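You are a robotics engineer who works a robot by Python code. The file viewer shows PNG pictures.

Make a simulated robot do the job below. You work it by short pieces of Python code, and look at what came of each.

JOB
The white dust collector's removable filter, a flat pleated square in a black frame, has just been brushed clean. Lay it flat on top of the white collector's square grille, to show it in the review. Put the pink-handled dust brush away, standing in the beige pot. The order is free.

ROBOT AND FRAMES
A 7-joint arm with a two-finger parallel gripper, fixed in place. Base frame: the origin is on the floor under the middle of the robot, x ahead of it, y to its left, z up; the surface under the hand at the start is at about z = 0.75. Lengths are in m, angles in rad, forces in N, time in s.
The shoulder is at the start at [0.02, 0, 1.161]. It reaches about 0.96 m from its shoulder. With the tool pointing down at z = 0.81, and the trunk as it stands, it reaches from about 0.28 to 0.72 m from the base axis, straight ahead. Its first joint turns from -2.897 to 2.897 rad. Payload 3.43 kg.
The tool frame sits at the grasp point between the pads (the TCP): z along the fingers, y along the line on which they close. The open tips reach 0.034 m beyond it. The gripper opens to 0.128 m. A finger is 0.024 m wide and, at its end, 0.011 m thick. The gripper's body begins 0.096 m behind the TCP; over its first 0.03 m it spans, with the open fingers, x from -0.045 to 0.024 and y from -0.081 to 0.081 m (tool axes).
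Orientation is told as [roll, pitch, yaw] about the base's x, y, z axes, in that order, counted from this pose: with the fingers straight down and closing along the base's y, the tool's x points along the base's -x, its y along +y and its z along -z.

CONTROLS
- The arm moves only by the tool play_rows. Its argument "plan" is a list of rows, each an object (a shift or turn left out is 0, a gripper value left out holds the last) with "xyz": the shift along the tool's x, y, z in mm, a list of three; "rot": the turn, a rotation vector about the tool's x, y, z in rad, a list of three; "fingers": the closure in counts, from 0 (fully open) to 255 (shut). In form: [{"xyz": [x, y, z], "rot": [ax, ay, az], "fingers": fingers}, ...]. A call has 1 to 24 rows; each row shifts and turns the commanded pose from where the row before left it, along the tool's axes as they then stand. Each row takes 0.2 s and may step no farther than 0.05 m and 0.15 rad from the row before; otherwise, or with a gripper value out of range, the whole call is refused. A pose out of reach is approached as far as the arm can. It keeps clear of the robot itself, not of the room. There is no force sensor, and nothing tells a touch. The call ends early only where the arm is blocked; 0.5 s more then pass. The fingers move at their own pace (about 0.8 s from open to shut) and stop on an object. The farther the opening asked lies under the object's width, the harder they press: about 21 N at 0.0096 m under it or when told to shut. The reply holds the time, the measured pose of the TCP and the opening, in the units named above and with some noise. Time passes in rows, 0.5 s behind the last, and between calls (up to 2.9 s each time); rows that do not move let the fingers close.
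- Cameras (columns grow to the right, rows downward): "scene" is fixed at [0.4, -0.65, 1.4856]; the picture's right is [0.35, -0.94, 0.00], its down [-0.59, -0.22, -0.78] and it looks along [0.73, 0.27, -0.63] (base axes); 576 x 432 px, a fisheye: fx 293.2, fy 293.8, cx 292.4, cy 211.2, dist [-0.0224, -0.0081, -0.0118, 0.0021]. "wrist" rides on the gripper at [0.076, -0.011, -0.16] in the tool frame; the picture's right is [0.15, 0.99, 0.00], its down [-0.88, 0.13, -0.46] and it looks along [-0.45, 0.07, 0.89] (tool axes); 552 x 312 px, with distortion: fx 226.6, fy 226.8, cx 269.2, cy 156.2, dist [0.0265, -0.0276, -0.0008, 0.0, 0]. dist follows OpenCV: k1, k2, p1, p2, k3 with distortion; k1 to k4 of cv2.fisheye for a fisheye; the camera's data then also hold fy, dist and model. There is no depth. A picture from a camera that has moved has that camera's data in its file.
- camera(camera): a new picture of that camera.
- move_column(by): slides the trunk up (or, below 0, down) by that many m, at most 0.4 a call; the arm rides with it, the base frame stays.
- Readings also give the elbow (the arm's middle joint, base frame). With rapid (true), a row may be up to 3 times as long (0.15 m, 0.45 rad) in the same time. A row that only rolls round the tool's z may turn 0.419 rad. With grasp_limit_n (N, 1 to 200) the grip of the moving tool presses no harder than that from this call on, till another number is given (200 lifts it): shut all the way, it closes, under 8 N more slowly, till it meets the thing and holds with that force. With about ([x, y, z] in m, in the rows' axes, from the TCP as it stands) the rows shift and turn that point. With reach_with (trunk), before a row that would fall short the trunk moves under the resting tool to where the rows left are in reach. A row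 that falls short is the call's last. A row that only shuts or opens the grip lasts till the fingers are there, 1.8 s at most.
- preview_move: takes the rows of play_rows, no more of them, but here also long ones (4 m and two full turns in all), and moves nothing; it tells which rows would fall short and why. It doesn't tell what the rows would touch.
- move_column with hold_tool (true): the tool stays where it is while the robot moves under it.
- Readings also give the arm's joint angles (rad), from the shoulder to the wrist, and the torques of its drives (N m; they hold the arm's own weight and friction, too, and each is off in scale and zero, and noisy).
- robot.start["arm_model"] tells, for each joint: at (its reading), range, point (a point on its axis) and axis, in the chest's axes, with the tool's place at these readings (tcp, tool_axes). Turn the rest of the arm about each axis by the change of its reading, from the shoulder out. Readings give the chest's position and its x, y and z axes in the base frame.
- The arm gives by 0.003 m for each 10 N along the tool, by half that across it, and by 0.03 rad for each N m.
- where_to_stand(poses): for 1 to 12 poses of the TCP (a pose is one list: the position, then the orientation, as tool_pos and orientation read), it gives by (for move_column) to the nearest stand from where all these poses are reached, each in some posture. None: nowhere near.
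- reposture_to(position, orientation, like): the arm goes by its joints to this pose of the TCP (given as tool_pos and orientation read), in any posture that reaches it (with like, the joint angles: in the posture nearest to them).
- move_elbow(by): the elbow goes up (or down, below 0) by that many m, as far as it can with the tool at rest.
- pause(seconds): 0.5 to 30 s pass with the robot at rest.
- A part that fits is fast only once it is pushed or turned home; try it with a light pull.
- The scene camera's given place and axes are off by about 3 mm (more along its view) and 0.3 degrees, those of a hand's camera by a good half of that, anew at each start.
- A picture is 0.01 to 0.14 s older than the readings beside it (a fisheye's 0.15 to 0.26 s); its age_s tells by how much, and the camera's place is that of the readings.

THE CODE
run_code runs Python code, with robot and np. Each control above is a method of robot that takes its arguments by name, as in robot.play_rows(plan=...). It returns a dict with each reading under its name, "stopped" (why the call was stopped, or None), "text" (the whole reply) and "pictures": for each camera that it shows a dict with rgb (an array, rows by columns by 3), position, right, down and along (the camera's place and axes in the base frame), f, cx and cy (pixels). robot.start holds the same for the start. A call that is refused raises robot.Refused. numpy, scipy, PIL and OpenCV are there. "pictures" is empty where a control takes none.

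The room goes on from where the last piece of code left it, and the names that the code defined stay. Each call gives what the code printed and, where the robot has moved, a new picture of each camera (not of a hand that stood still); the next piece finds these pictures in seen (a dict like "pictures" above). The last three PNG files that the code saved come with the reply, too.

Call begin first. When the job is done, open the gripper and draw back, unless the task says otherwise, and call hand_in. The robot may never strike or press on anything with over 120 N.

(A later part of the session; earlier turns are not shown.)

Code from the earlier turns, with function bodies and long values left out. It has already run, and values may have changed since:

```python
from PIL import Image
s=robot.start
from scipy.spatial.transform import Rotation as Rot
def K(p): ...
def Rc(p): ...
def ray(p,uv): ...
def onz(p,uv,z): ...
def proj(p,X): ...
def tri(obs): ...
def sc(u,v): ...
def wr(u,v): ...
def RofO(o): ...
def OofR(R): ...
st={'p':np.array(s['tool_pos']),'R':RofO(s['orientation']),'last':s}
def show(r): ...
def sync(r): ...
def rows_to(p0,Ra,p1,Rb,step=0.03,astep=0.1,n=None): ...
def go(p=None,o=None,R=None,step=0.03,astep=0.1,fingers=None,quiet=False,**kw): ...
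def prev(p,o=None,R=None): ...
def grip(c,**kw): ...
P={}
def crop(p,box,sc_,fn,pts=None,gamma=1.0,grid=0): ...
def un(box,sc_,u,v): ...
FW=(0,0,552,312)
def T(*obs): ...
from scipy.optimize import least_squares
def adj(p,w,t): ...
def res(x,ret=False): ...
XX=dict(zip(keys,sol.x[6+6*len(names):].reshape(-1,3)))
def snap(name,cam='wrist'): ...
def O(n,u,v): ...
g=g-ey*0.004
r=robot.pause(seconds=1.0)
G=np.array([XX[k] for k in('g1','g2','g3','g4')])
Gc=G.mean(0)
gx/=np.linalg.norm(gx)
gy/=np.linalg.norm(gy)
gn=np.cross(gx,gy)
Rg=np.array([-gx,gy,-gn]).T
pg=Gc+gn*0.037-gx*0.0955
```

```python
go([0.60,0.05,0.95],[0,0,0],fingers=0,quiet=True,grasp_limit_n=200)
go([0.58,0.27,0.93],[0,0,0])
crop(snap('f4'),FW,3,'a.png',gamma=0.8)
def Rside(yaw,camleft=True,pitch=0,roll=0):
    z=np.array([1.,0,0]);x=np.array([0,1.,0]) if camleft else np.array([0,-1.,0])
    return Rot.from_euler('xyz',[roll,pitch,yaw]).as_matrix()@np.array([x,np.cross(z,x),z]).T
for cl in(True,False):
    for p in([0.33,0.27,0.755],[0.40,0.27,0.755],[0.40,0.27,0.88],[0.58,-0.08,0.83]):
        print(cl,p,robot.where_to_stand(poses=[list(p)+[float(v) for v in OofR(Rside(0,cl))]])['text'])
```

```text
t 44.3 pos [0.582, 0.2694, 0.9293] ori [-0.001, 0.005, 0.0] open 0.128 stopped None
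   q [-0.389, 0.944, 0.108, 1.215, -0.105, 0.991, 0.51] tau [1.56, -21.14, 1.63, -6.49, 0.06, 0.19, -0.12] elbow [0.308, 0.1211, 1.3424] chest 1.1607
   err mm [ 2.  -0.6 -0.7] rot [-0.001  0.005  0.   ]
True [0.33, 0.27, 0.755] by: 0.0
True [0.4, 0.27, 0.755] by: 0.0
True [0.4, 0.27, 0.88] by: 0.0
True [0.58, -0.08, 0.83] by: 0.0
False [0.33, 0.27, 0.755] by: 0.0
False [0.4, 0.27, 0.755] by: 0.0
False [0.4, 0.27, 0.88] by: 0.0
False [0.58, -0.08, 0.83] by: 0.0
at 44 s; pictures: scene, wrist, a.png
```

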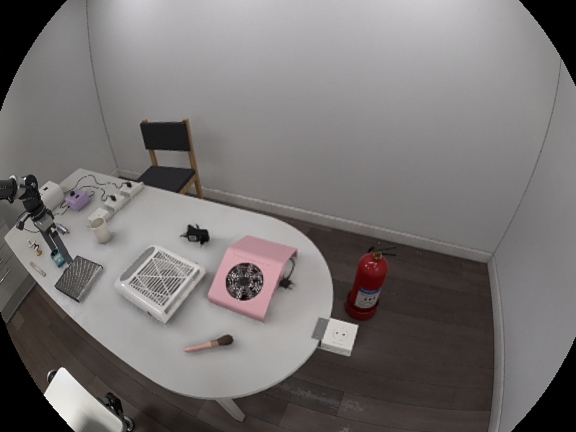

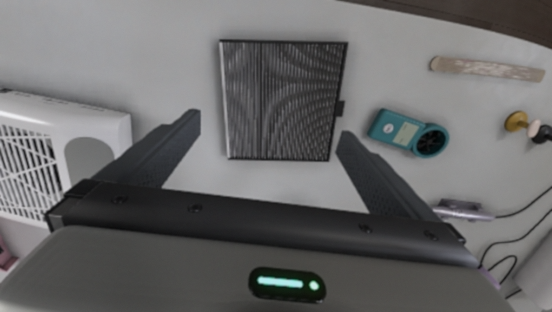

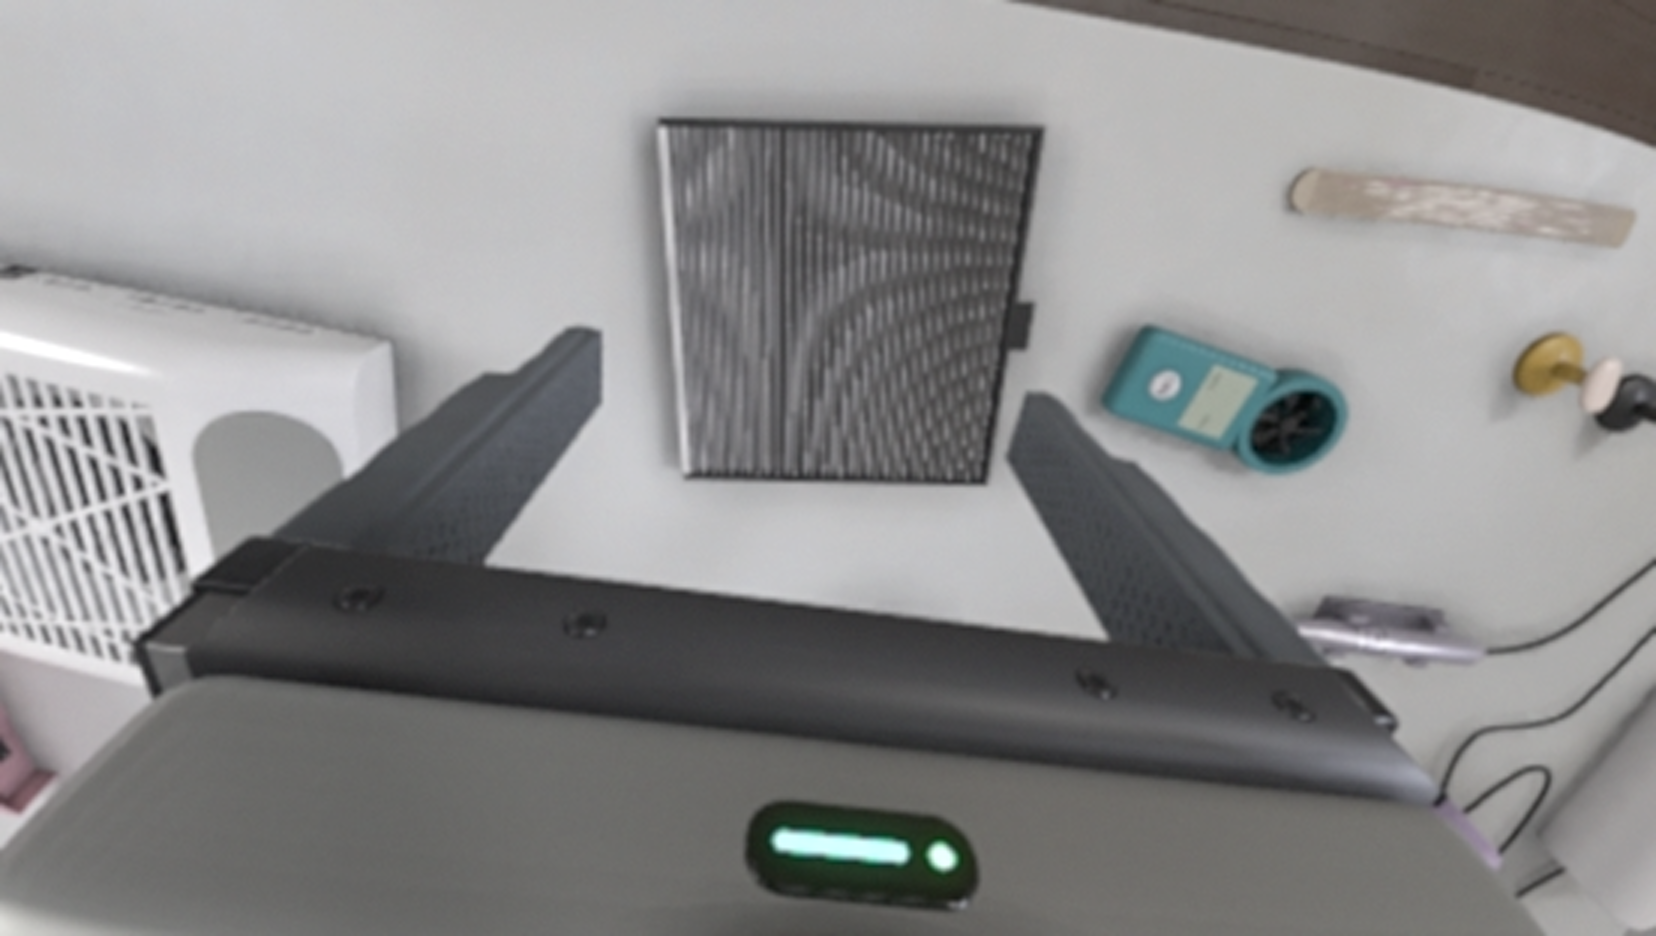

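```python
f4=P['f4']
Fc=onz(f4,[wr(658,120),wr(1044,128),wr(987,485),wr(684,479)],0.763);print(Fc)
tabs=onz(f4,[wr(1034,303),wr(1027,349)],0.760);print(tabs)
am=s['arm_model'];AP=np.array(am['point']);AX=np.array(am['axis']);AX/=np.linalg.norm(AX,axis=1)[:,None];Q0=np.array(am['at']);RG=np.array(am['range'])
def fk(q,cz=1.1607):
    R=np.eye(3);t=np.zeros(3);pts=[]
    for i in range(7):
        pts.append(R@AP[i]+t)
        Ri=Rot.from_rotvec(AX[i]*(q[i]-Q0[i])).as_matrix()
        t=t+R@(AP[i]-Ri@AP[i]);R=R@Ri
    c=np.array([0,0,cz])
    return R@np.array(am['tcp'])+t+c,R@np.array(am['tool_axes']).T,np.array(pts)+c
def ik(p,R,q0,cz=1.1607,w=0.002):
    def f(q):
        a,b,_=fk(q,cz);return np.r_[a-p,0.3*Rot.from_matrix(b@R.T).as_rotvec(),w*(q-q0)]
    r=least_squares(f,np.clip(q0,RG[:,0]+.06,RG[:,1]-.06),bounds=(RG[:,0]+0.05,RG[:,1]-0.05),max_nfev=60)
    return r.x,np.linalg.norm(r.fun[:6])
print(fk(st['last']['joint angles'])[0],st['last']['tool_pos'])
rng=np.random.default_rng(0)
for cz in(1.1607,1.25):
  for cl in(True,False):
    print(cz,cl)
    for k in range(8):
        q0=np.array([-0.8,1.2,0,1.8,0,-1.2,1.5*(1 if k%2 else -1)])+rng.normal(size=7)*0.7
        q,e=ik(np.array([0.35,0.25,0.755]),Rside(0,cl),q0,cz)
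        if e<0.002: print('  ',np.round(q,2),'elbow',np.round(fk(q,cz)[2][3],2))
```

```text
[[0.5171 0.1952 0.763 ]
 [0.4955 0.3594 0.763 ]
 [0.6676 0.3819 0.763 ]
 [0.6894 0.2176 0.763 ]]
[[0.5687 0.3786 0.76  ]
 [0.5913 0.382  0.76  ]]
[0.5811 0.2708 0.9291] [0.582, 0.2694, 0.9293]
1.1607 True
   [-0.97  1.69  0.2   1.86  1.03 -1.96  1.8 ] elbow [0.21 0.3  1.08]
   [-2.29  2.01 -0.63  1.86 -0.86  0.63 -1.45] elbow [-0.17  0.25  0.98]
   [-0.97  1.69  0.2   1.86  1.03 -1.96  1.8 ] elbow [0.21 0.3  1.08]
   [-2.29  2.01 -0.63  1.86 -0.86  0.63 -1.45] elbow [-0.17  0.25  0.98]
   [-1.03  1.67  0.16  1.86  1.09 -1.9   1.84] elbow [0.2  0.31 1.09]
   [-0.97  1.69  0.2   1.86  1.03 -1.96  1.8 ] elbow [0.21 0.3  1.08]
1.1607 False
   [-0.97  1.69  0.2   1.86  1.03 -1.96 -1.34] elbow [0.21 0.3  1.08]
   [-1.52  1.68 -0.17  1.86  1.47 -1.43 -1.17] elbow [0.05 0.35 1.09]
   [-0.97  1.69  0.2   1.86  1.03 -1.96 -1.34] elbow [0.21 0.3  1.08]
   [-1.19  1.66  0.05  1.86  1.22 -1.75 -1.24] elbow [0.15 0.33 1.09]
   [-1.    1.68  0.18  1.86  1.06 -1.93 -1.32] elbow [0.21 0.3  1.09]
1.25 True
   [-0.92  1.94  0.23  1.54  0.89 -1.96  1.69] elbow [0.21 0.26 1.09]
   [-0.92  1.94  0.23  1.54  0.89 -1.96  1.69] elbow [0.21 0.26 1.09]
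   [-1.86  2.01 -0.39  1.54 -1.26  1.08 -1.29] elbow [-0.06  0.3   1.07]
   [-0.92  1.94  0.23  1.54  0.89 -1.96  1.69] elbow [0.21 0.26 1.09]
   [-1.86  2.01 -0.39  1.54 -1.26  1.08 -1.29] elbow [-0.06  0.3   1.07]
   [-0.92  1.94  0.23  1.54  0.89 -1.96  1.69] elbow [0.21 0.26 1.09]
   [-0.92  1.94  0.23  1.54  0.89 -1.96  1.69] elbow [0.21 0.26 1.09]
   [-0.92  1.94  0.23  1.54  0.89 -1.96  1.69] elbow [0.21 0.26 1.09]
1.25 False
   [-0.92  1.94  0.23  1.54  0.89 -1.96 -1.45] elbow [0.21 0.26 1.09]
   [-0.92  1.94  0.23  1.54  0.89 -1.96 -1.45] elbow [0.21 0.26 1.09]
   [-0.92  1.94  0.23  1.54  0.89 -1.96 -1.45] elbow [0.21 0.26 1.09]
   [-0.92  1.94  0.23  1.54  0.89 -1.96 -1.45] elbow [0.21 0.26 1.09]
at 44 s; pictures: none, as the robot has not moved
```

```python
def frame(Fc):
    ex=Fc[2]-Fc[1]+Fc[3]-Fc[0];ey=Fc[1]-Fc[0]+Fc[2]-Fc[3]
    fy=(np.arctan2(ex[1],ex[0])+np.arctan2(-ey[0],ey[1]))/2
    return fy,np.array([np.cos(fy),np.sin(fy),0]),np.array([-np.sin(fy),np.cos(fy),0])
fy,ex,ey=frame(Fc);wall=(Fc[1]+Fc[2])/2;print(np.degrees(fy),wall)
g=wall+ey*0.018-ex*0.001
go([g[0],g[1],0.86],[0,0,fy-np.pi/2],fingers=165,step=0.04)
go([g[0],g[1],0.786],step=0.015)
crop(snap('t8'),(160,40,380,210),7,'a.png',gamma=0.6)
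```

```text
7.473152123385154 [0.5816 0.3706 0.763 ]
t 47.7 pos [0.58, 0.3894, 0.8591] ori [0.0, -0.002, -1.44] open 0.0451 stopped None
   q [-0.677, 1.271, -0.187, 0.775, 0.199, 1.112, 1.97] tau [1.43, -23.11, -0.47, -6.17, 0.12, 0.19, -0.14] elbow [0.2996, 0.2136, 1.2317] chest 1.1607
   err mm [ 1.7813  1.0609 -0.9   ] rot [-0.002  -0.0003  0.0004]
t 49.2 pos [0.5797, 0.3904, 0.7841] ori [0.0, -0.002, -1.438] open 0.0451 stopped None
   q [-0.668, 1.422, -0.182, 0.681, 0.206, 1.052, 1.977] tau [0.94, -23.0, -0.26, -6.44, 0.15, 0.22, -0.18] elbow [0.3062, 0.2208, 1.1793] chest 1.1607
   err mm [ 1.4813  2.0609 -1.9   ] rot [-0.002  -0.0003  0.0024]
at 49 s; pictures: scene, wrist, a.png
```

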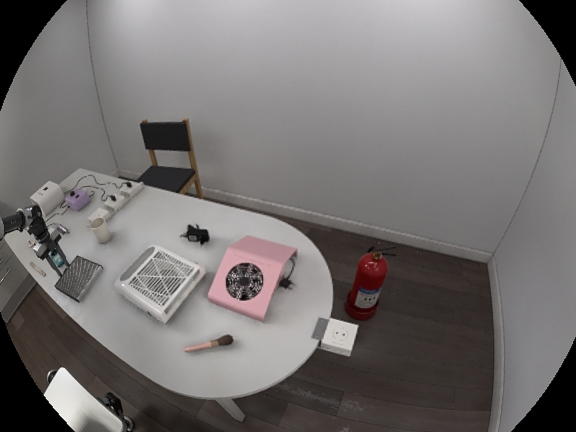

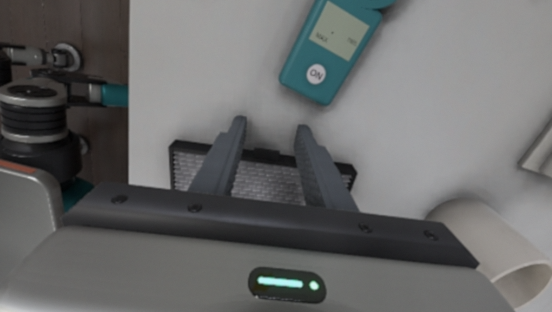

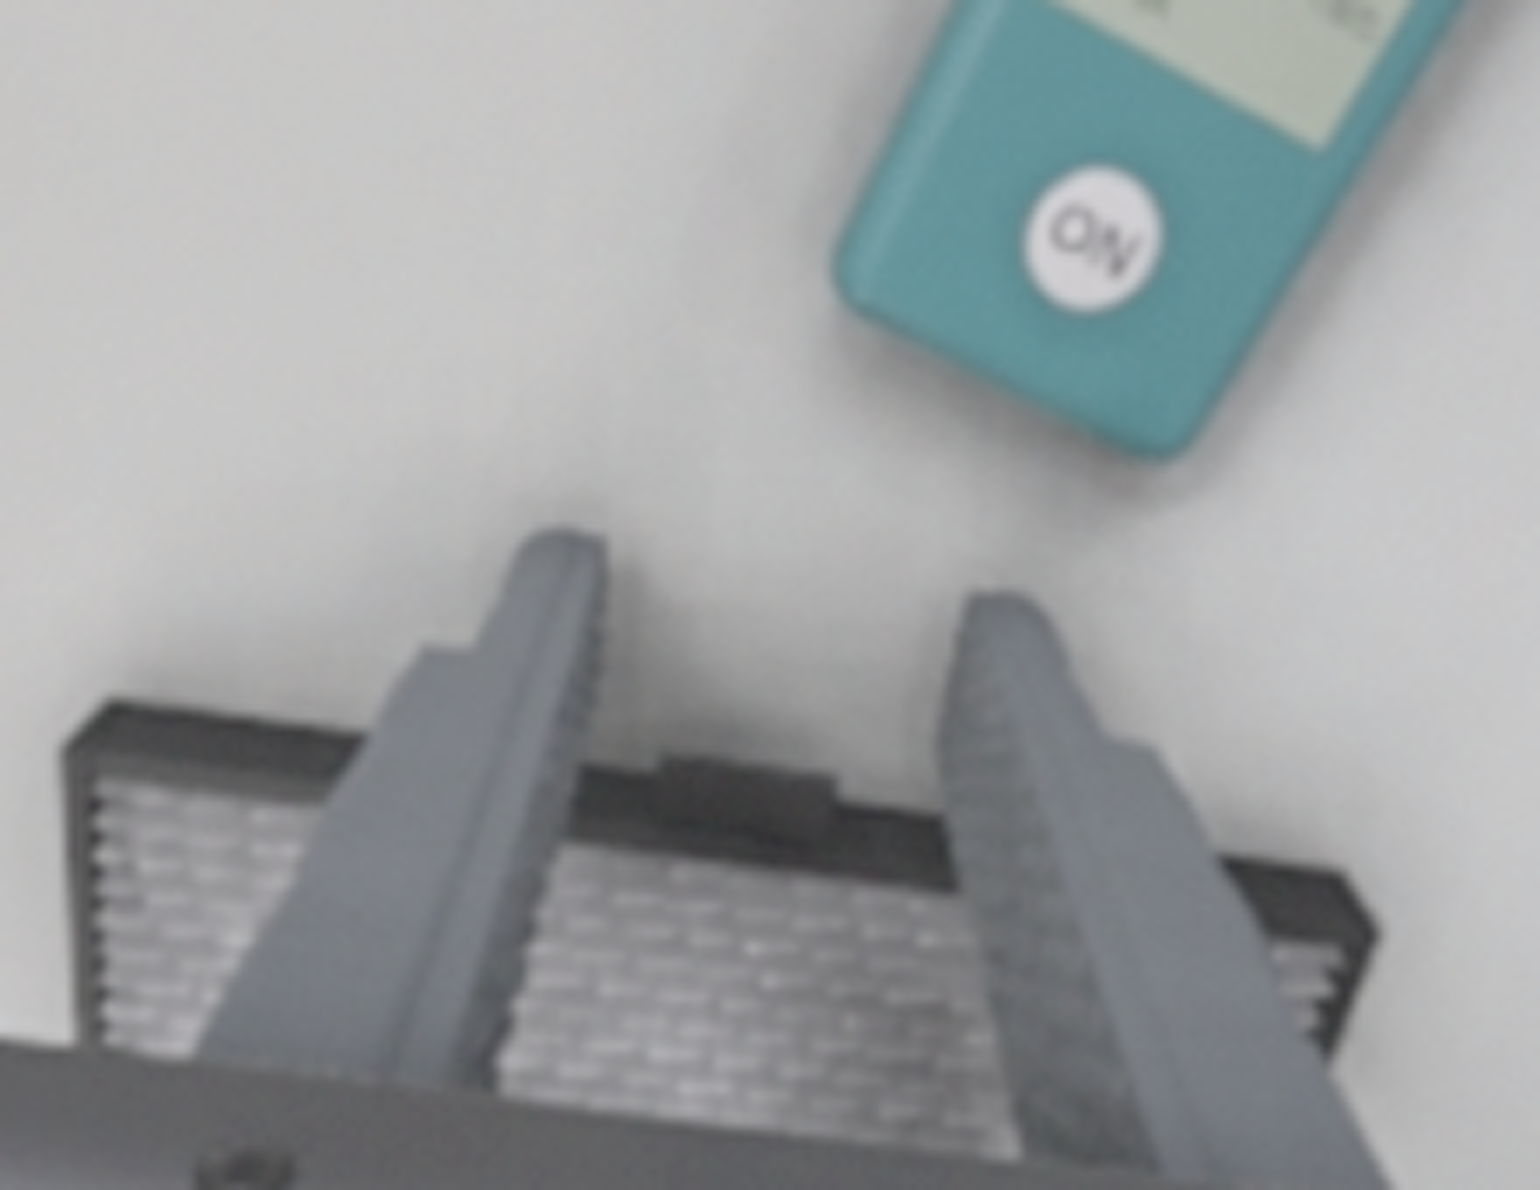

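```python
g=g-ey*0.0105-ex*0.001
go([g[0],g[1],0.7855],step=0.004)
grip(255,grasp_limit_n=12)
crop(snap('t9'),(160,40,380,210),7,'a.png',gamma=0.6)
if st['last']['opening']>0.02:
    go([0.53,0.365,0.7855],[0,0,-np.pi/2],step=0.006,astep=0.02)
crop(snap('t10'),FW,3,'b.png',gamma=0.7)
```

```text
t 50.1 pos [0.5786, 0.3794, 0.7853] ori [0.0, 0.0, -1.438] open 0.0451 stopped None
   q [-0.661, 1.395, -0.178, 0.74, 0.206, 1.019, 1.958] tau [1.62, -22.2, -0.41, -7.05, 0.02, 0.21, -0.13] elbow [0.3103, 0.2149, 1.1898] chest 1.1607
   err mm [ 0.0072  1.6018 -0.2   ] rot [0.     0.     0.0024]
t 51.6 pos [0.5787, 0.3792, 0.7848] ori [0.0, 0.0, -1.438] open 0.0238 stopped None
   q [-0.66, 1.396, -0.178, 0.74, 0.206, 1.019, 1.958] tau [0.95, -22.73, -0.24, -6.51, 0.03, 0.36, -0.14] elbow [0.3103, 0.2149, 1.1898] chest 1.1607
t 53.8 pos [0.5328, 0.3652, 0.7832] ori [0.002, 0.005, -1.568] open 0.0238 stopped None
   q [-0.719, 1.227, -0.188, 1.117, 0.25, 0.813, 2.049] tau [1.01, -21.6, -0.35, -5.22, 0.11, 0.58, -0.09] elbow [0.2875, 0.226, 1.2488] chest 1.1607
   err mm [ 2.8  0.2 -2.3] rot [ 0.005  -0.002   0.0028]
at 54 s; pictures: scene, wrist, a.png, b.png
```

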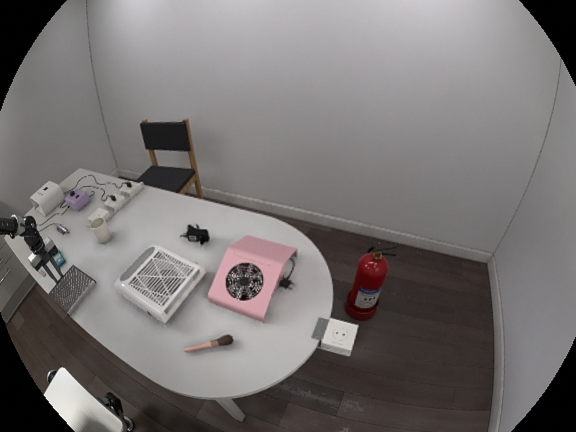

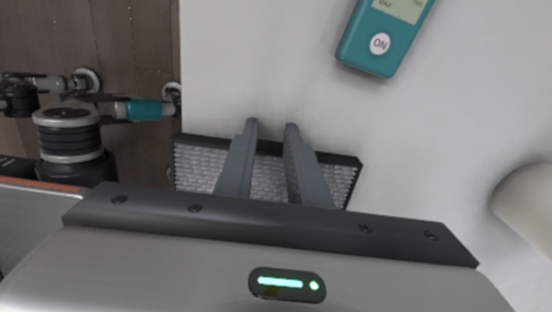

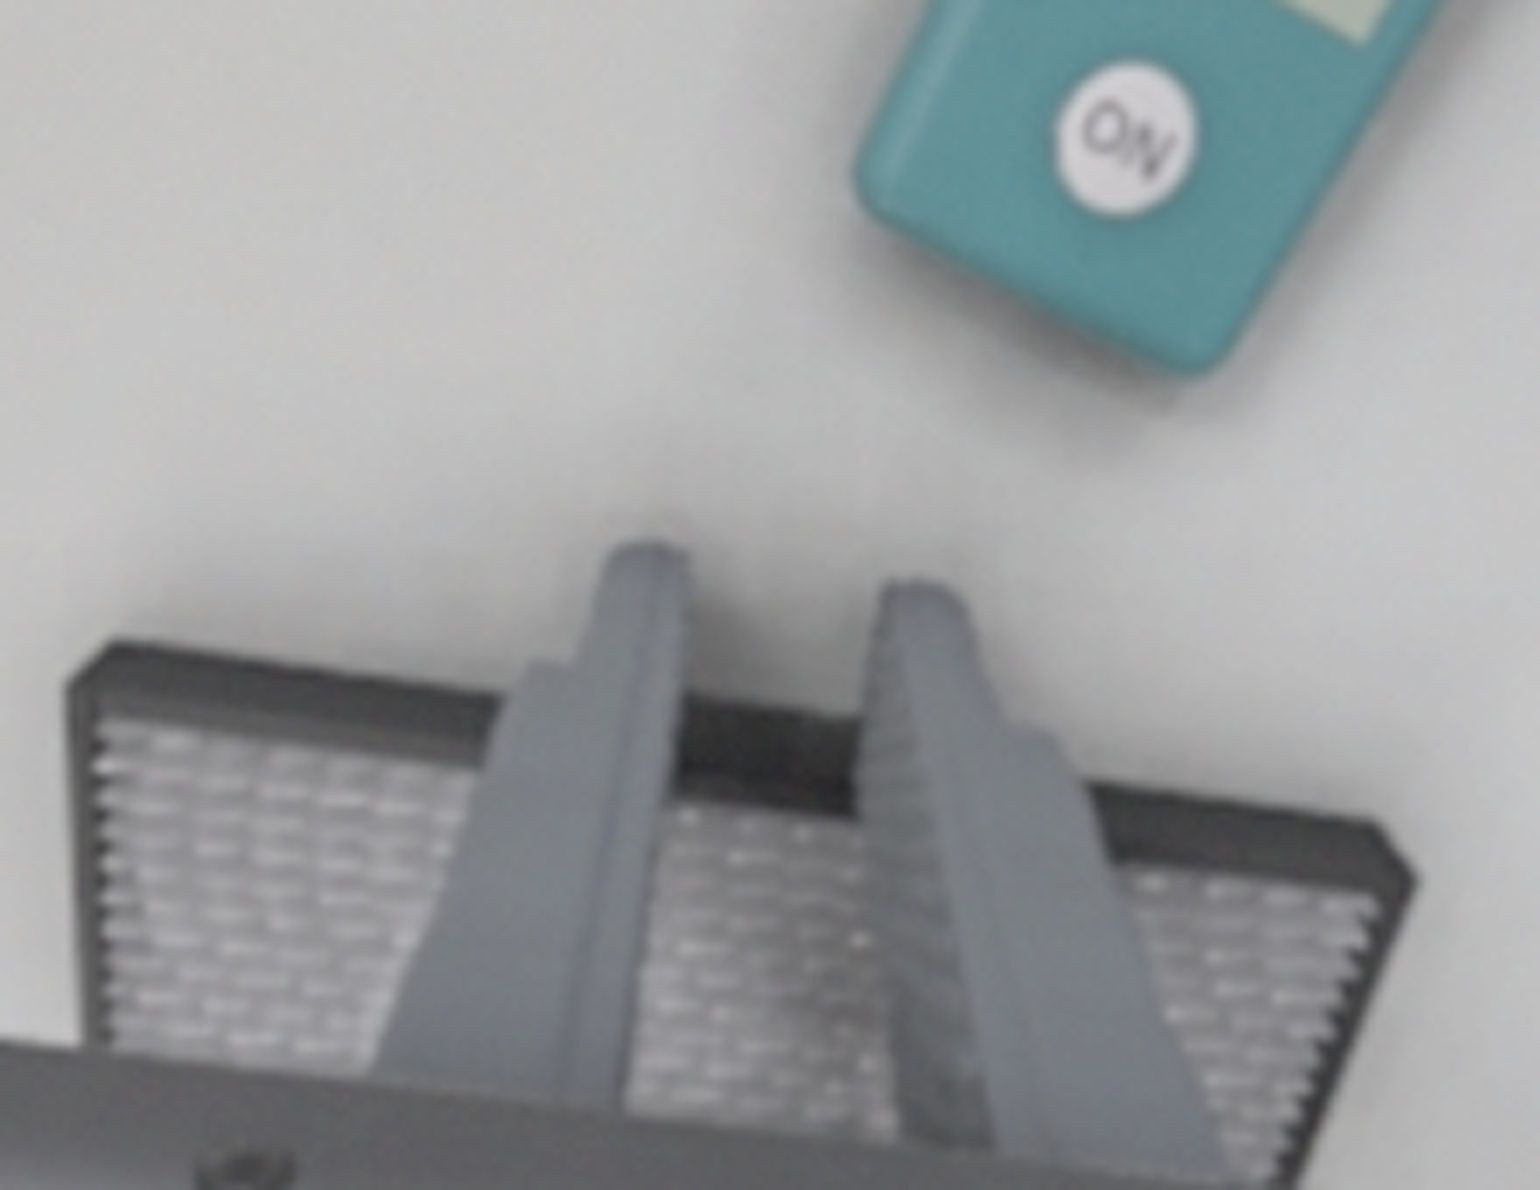

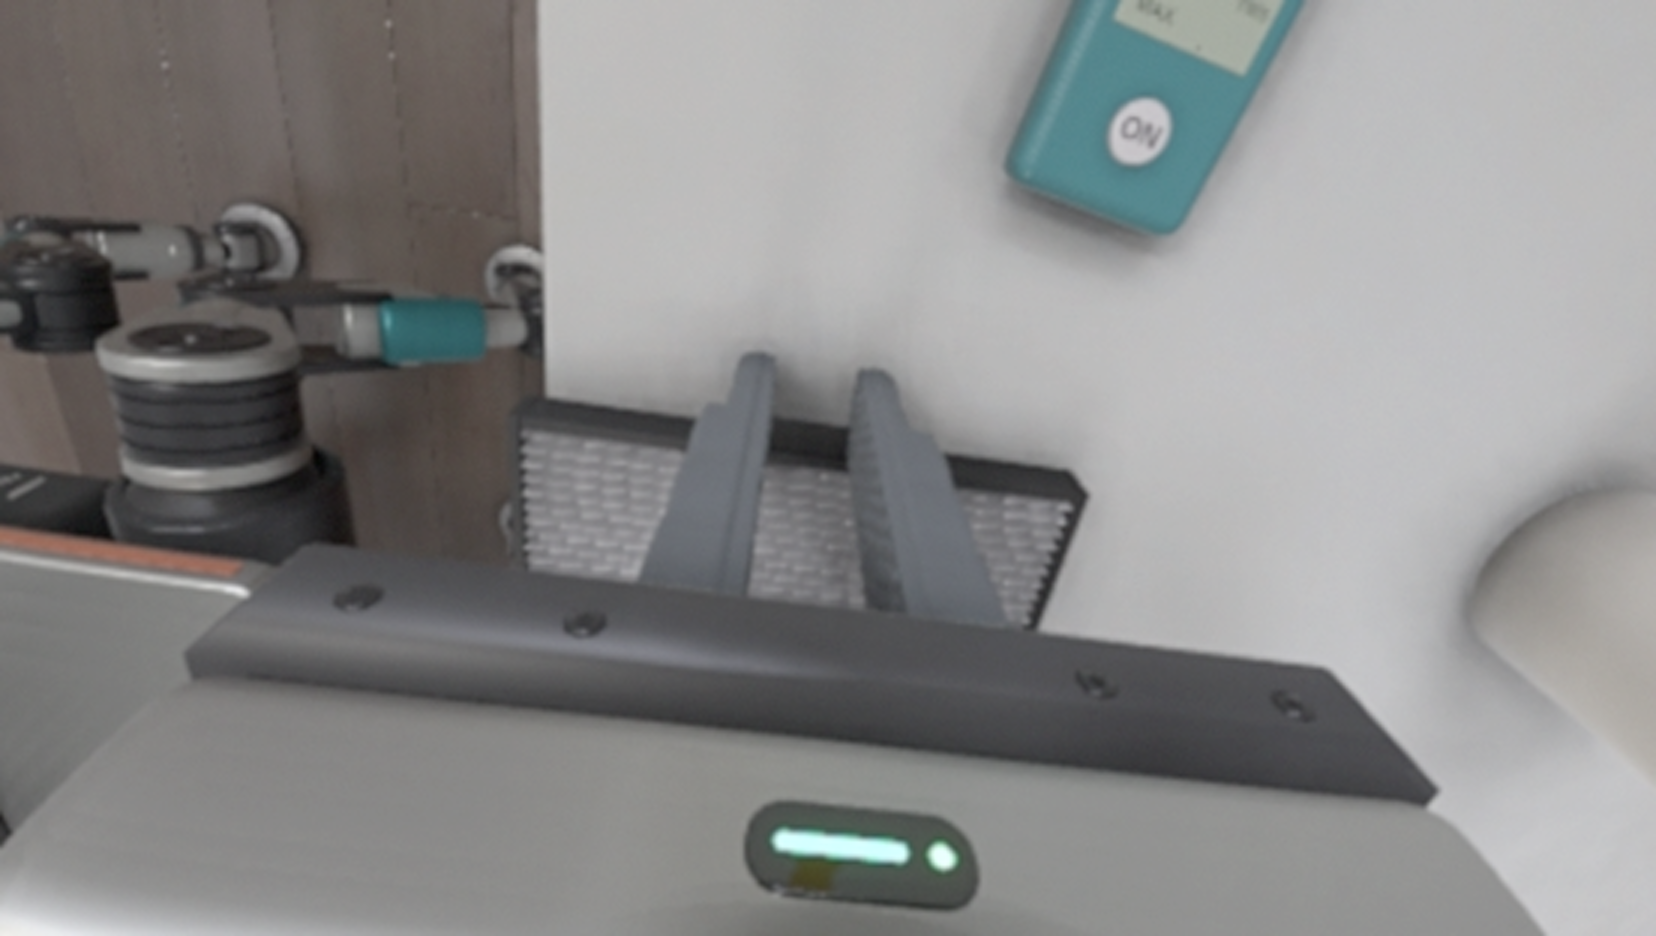

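```python
go([0.483,0.365,0.787],step=0.006)
crop(snap('t11'),FW,3,'b.png',gamma=0.7)
grip(175)
go([0.483,0.373,0.788],step=0.004)
go([0.483,0.375,0.87],step=0.02)
go([0.47,0.27,0.92],[0,0,0],fingers=0,step=0.04)
crop(snap('f5'),FW,3,'a.png',gamma=0.7)
```

```text
t 55.8 pos [0.4842, 0.3668, 0.7858] ori [0.002, 0.005, -1.568] open 0.0238 stopped None
   q [-0.778, 1.133, -0.182, 1.33, 0.262, 0.698, 2.063] tau [0.6, -20.99, -0.63, -5.02, 0.02, 0.33, -0.11] elbow [0.2692, 0.2351, 1.2831] chest 1.1607
   err mm [ 1.2  1.8 -1.2] rot [ 0.005  -0.002   0.0028]
t 56.4 pos [0.4841, 0.3668, 0.7859] ori [0.001, 0.004, -1.574] open 0.0404 stopped None
   q [-0.78, 1.133, -0.183, 1.33, 0.265, 0.698, 2.072] tau [1.03, -20.18, -0.74, -5.64, 0.02, 0.31, -0.11] elbow [0.2692, 0.2351, 1.2831] chest 1.1607
t 57.5 pos [0.4848, 0.3733, 0.7863] ori [0.001, 0.003, -1.574] open 0.0404 stopped None
   q [-0.792, 1.143, -0.187, 1.304, 0.265, 0.716, 2.086] tau [1.23, -20.42, -0.8, -5.53, 0.05, 0.26, -0.05] elbow [0.2653, 0.2403, 1.2774] chest 1.1607
   err mm [ 1.8  0.3 -1.7] rot [ 0.003  -0.001  -0.0032]
t 58.9 pos [0.4845, 0.376, 0.8682] ori [0.001, 0.004, -1.574] open 0.0404 stopped None
   q [-0.813, 0.984, -0.216, 1.358, 0.25, 0.822, 2.094] tau [1.18, -20.64, -1.01, -5.85, -0.02, 0.34, -0.05] elbow [0.2431, 0.2276, 1.3303] chest 1.1606
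   err mm [ 1.5  1.  -1.8] rot [ 0.004  -0.001  -0.0032]
t 62.5 pos [0.4721, 0.2707, 0.918] ori [0.007, -0.002, -0.003] open 0.1279 stopped None
   q [-0.414, 0.733, 0.169, 1.686, -0.162, 0.733, 0.665] tau [1.87, -17.88, 2.11, -5.39, 0.02, 0.25, -0.2] elbow [0.2611, 0.114, 1.4059] chest 1.1606
   err mm [ 2.1  0.7 -2. ] rot [ 0.007 -0.002 -0.003]
at 62 s; pictures: scene, wrist, b.png, a.png
```

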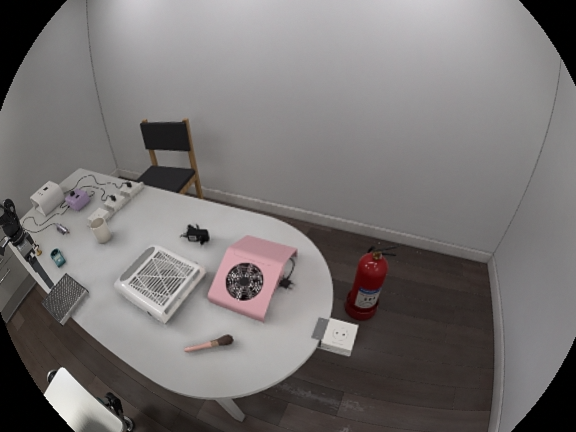

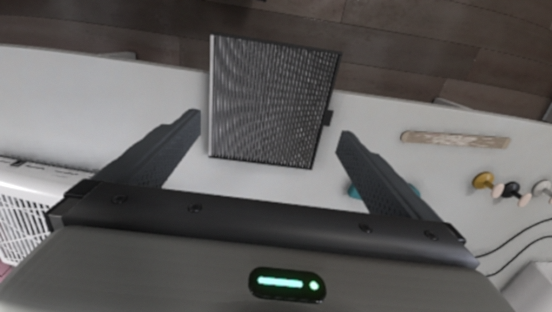

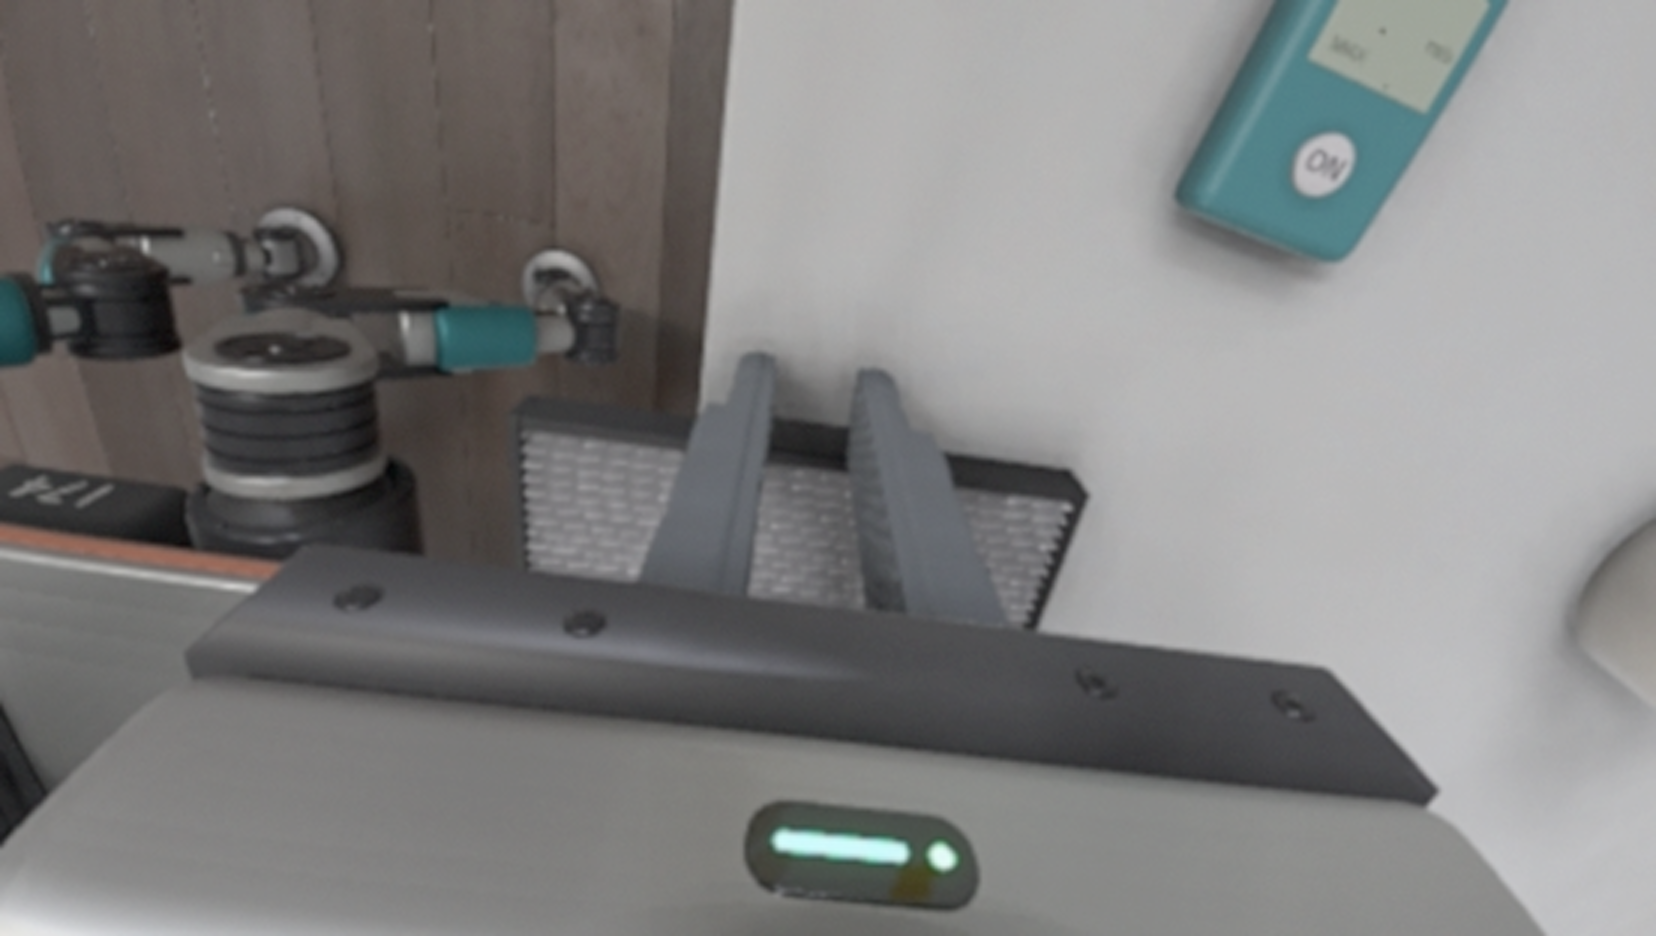

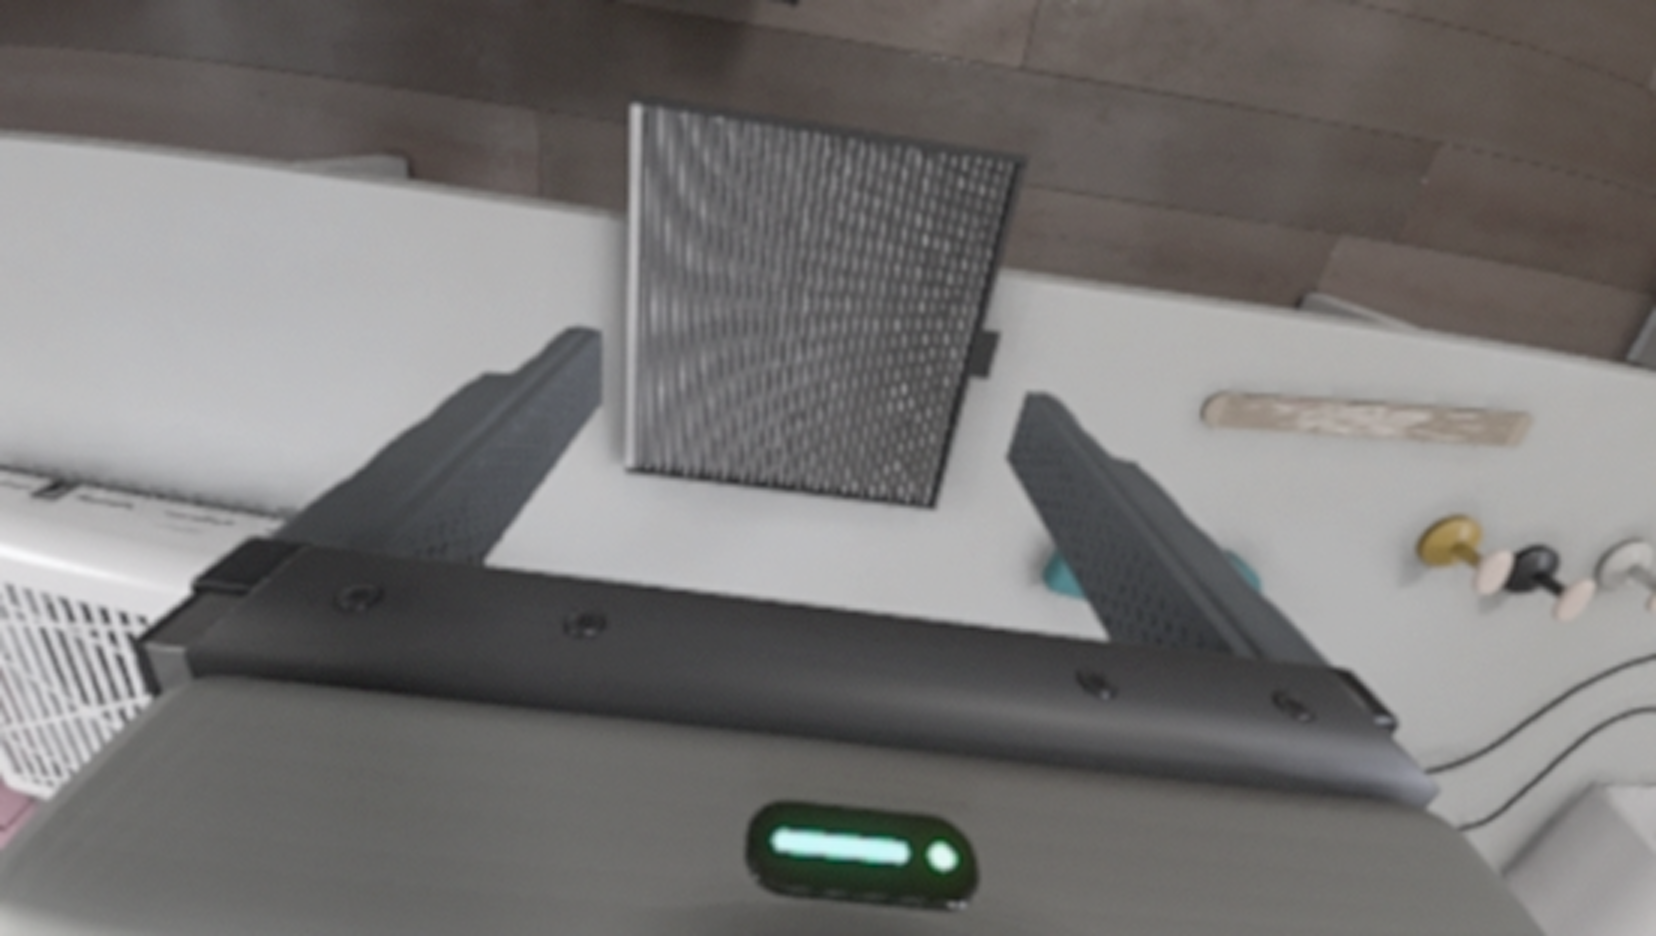

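```python
f5=P['f5']
Fc=onz(f5,[wr(631,99),wr(1028,156),wr(936,508),wr(625,470)],0.763);print(Fc,np.degrees(frame(Fc)[0]))
print('edge',onz(f5,[wr(580,207),wr(1050,272)],0.74))
Rs=Rside(0,True);print(OofR(Rs))
for p in([0.42,0.27,0.95],[0.34,0.27,0.88],[0.34,0.27,0.755],[0.40,0.27,0.755],[0.45,0.27,0.87],[0.57,-0.08,0.87],[0.57,-0.08,0.825]):
    for q0 in([-1.3,1.6,0,1.9,1.3,-1.6,1.9],):
        q,e=ik(np.array(p),Rs,np.array(q0));print(p,np.round(q,2),round(e,4),np.round(fk(q)[2][3],2))
prev([0.45,0.27,0.92],R=Rs)
```

```text
[[0.3998 0.1877 0.763 ]
 [0.3967 0.3541 0.763 ]
 [0.57   0.3553 0.763 ]
 [0.5713 0.1889 0.763 ]] 0.5734937877957813
edge [[0.448  0.16   0.74  ]
 [0.4447 0.3864 0.74  ]]
[ 1.5708  0.     -1.5708]
[0.42, 0.27, 0.95] [-1.25  1.09 -0.17  2.24  1.15 -1.51  1.8 ] 0.0 [0.13 0.32 1.3 ]
[0.34, 0.27, 0.88] [-1.33  1.3  -0.    2.17  1.34 -1.65  1.89] 0.0 [0.11 0.35 1.22]
[0.34, 0.27, 0.755] [-1.32  1.64 -0.    1.82  1.33 -1.65  1.89] 0.0 [0.11 0.35 1.1 ]
[0.4, 0.27, 0.755] [-1.25  1.64 -0.1   1.78  1.24 -1.57  1.86] 0.0 [0.14 0.34 1.1 ]
[0.45, 0.27, 0.87] [-1.2   1.33 -0.19  2.03  1.13 -1.49  1.84] 0.0 [0.15 0.33 1.21]
[0.57, -0.08, 0.87] [-0.65  1.69 -0.75  2.07  0.54 -1.65  2.52] 0.0 [0.32 0.19 1.09]
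[0.57, -0.08, 0.825] [-0.65  1.8  -0.71  1.96  0.62 -1.62  2.5 ] 0.0 [0.31 0.19 1.05]
every row is in reach
at 62 s; pictures: scene, wrist
```

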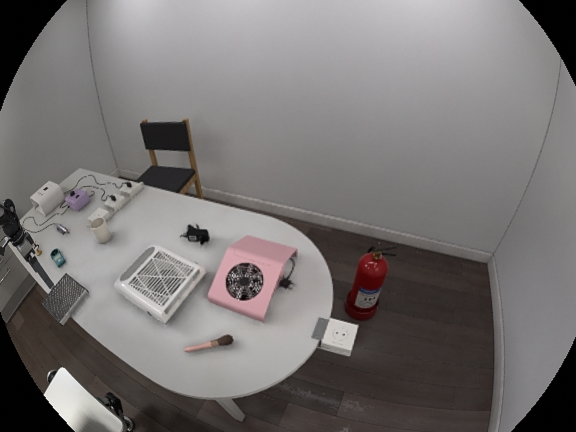

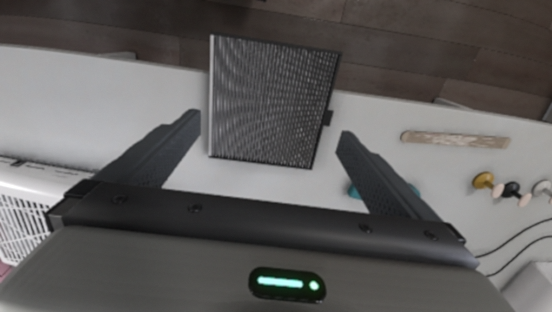

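```python
go([0.47,0.27,0.96],fingers=135,quiet=True)
r=robot.reposture_to(position=[0.42,0.27,0.96],orientation=[float(v) for v in OofR(Rs)],like=[-1.25,1.09,-0.17,2.24,1.15,-1.51,1.8]);show(r)
st['p']=np.array([0.42,0.27,0.96]);st['R']=Rs;st['last']=r
def prevpath(L):
    rows=[];p=st['p'];R=st['R']
    for p1,R1 in L:
        rows+=rows_to(p,R,np.array(p1,float),R1,n=3);p=np.array(p1,float);R=R1
    print(robot.preview_move(plan=rows)['text'])
Rp=Rside(-0.066,True,0,0.0708)
prevpath([([0.34,0.27,0.90],Rs),([0.34,0.27,0.755],Rs),([0.395,0.27,0.755],Rs),([0.40,0.27,0.87],Rs),([0.52,0.1,0.87],Rs),([0.58,-0.08,0.87],Rp),([0.58,-0.08,0.822],Rp)])
```

```text
t 67.9 pos [0.4205, 0.2699, 0.9609] ori [1.569, 0.001, -1.568] open 0.0604 stopped None
   q [-1.23, 1.052, -0.154, 2.262, 1.136, -1.517, 1.778] tau [1.08, -15.2, -0.99, -0.57, 0.27, -1.14, -0.12] elbow [0.1333, 0.309, 1.3103] chest 1.1609
every row is in reach
at 68 s; pictures: scene, wrist
```

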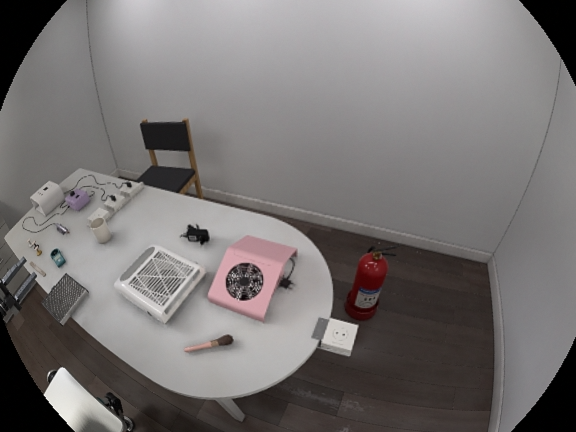

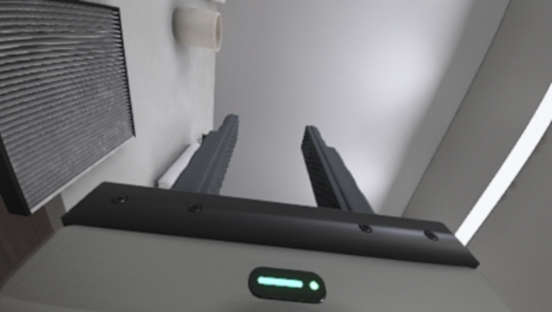

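```python
go([0.34,0.271,0.89],step=0.025)
go([0.34,0.271,0.755],step=0.02)
def rotcrop(p,fn,sc_=3,gamma=0.8,k=1,box=FW):
    crop(p,box,sc_,fn,gamma=gamma);Image.open(fn).rotate(90*k,expand=True).save(fn)
crop(snap('h1'),FW,3,'a.png',gamma=0.7)
crop(snap('s6','scene'),(0,240,140,400),7,'b.png',gamma=0.7)
```

```text
t 69.4 pos [0.3397, 0.2698, 0.8896] ori [1.569, 0.001, -1.57] open 0.0604 stopped None
   q [-1.325, 1.269, -0.003, 2.192, 1.335, -1.642, 1.883] tau [1.24, -14.84, -0.38, 0.63, 0.46, -0.89, -0.16] elbow [0.1072, 0.3443, 1.2357] chest 1.1609
   err mm [-0.3 -1.2 -0.4] rot [0.001  0.0018 0.0008]
t 71.3 pos [0.3404, 0.2715, 0.7551] ori [1.571, -0.001, -1.57] open 0.0604 stopped None
   q [-1.319, 1.646, 0.0, 1.817, 1.332, -1.649, 1.883] tau [1.48, -15.25, -0.46, 1.36, 0.37, -0.93, -0.02] elbow [0.1085, 0.3467, 1.0986] chest 1.1609
   err mm [0.4 0.5 0.1] rot [-0.001  -0.0002  0.0008]
at 71 s; pictures: scene, wrist, a.png, b.png
```

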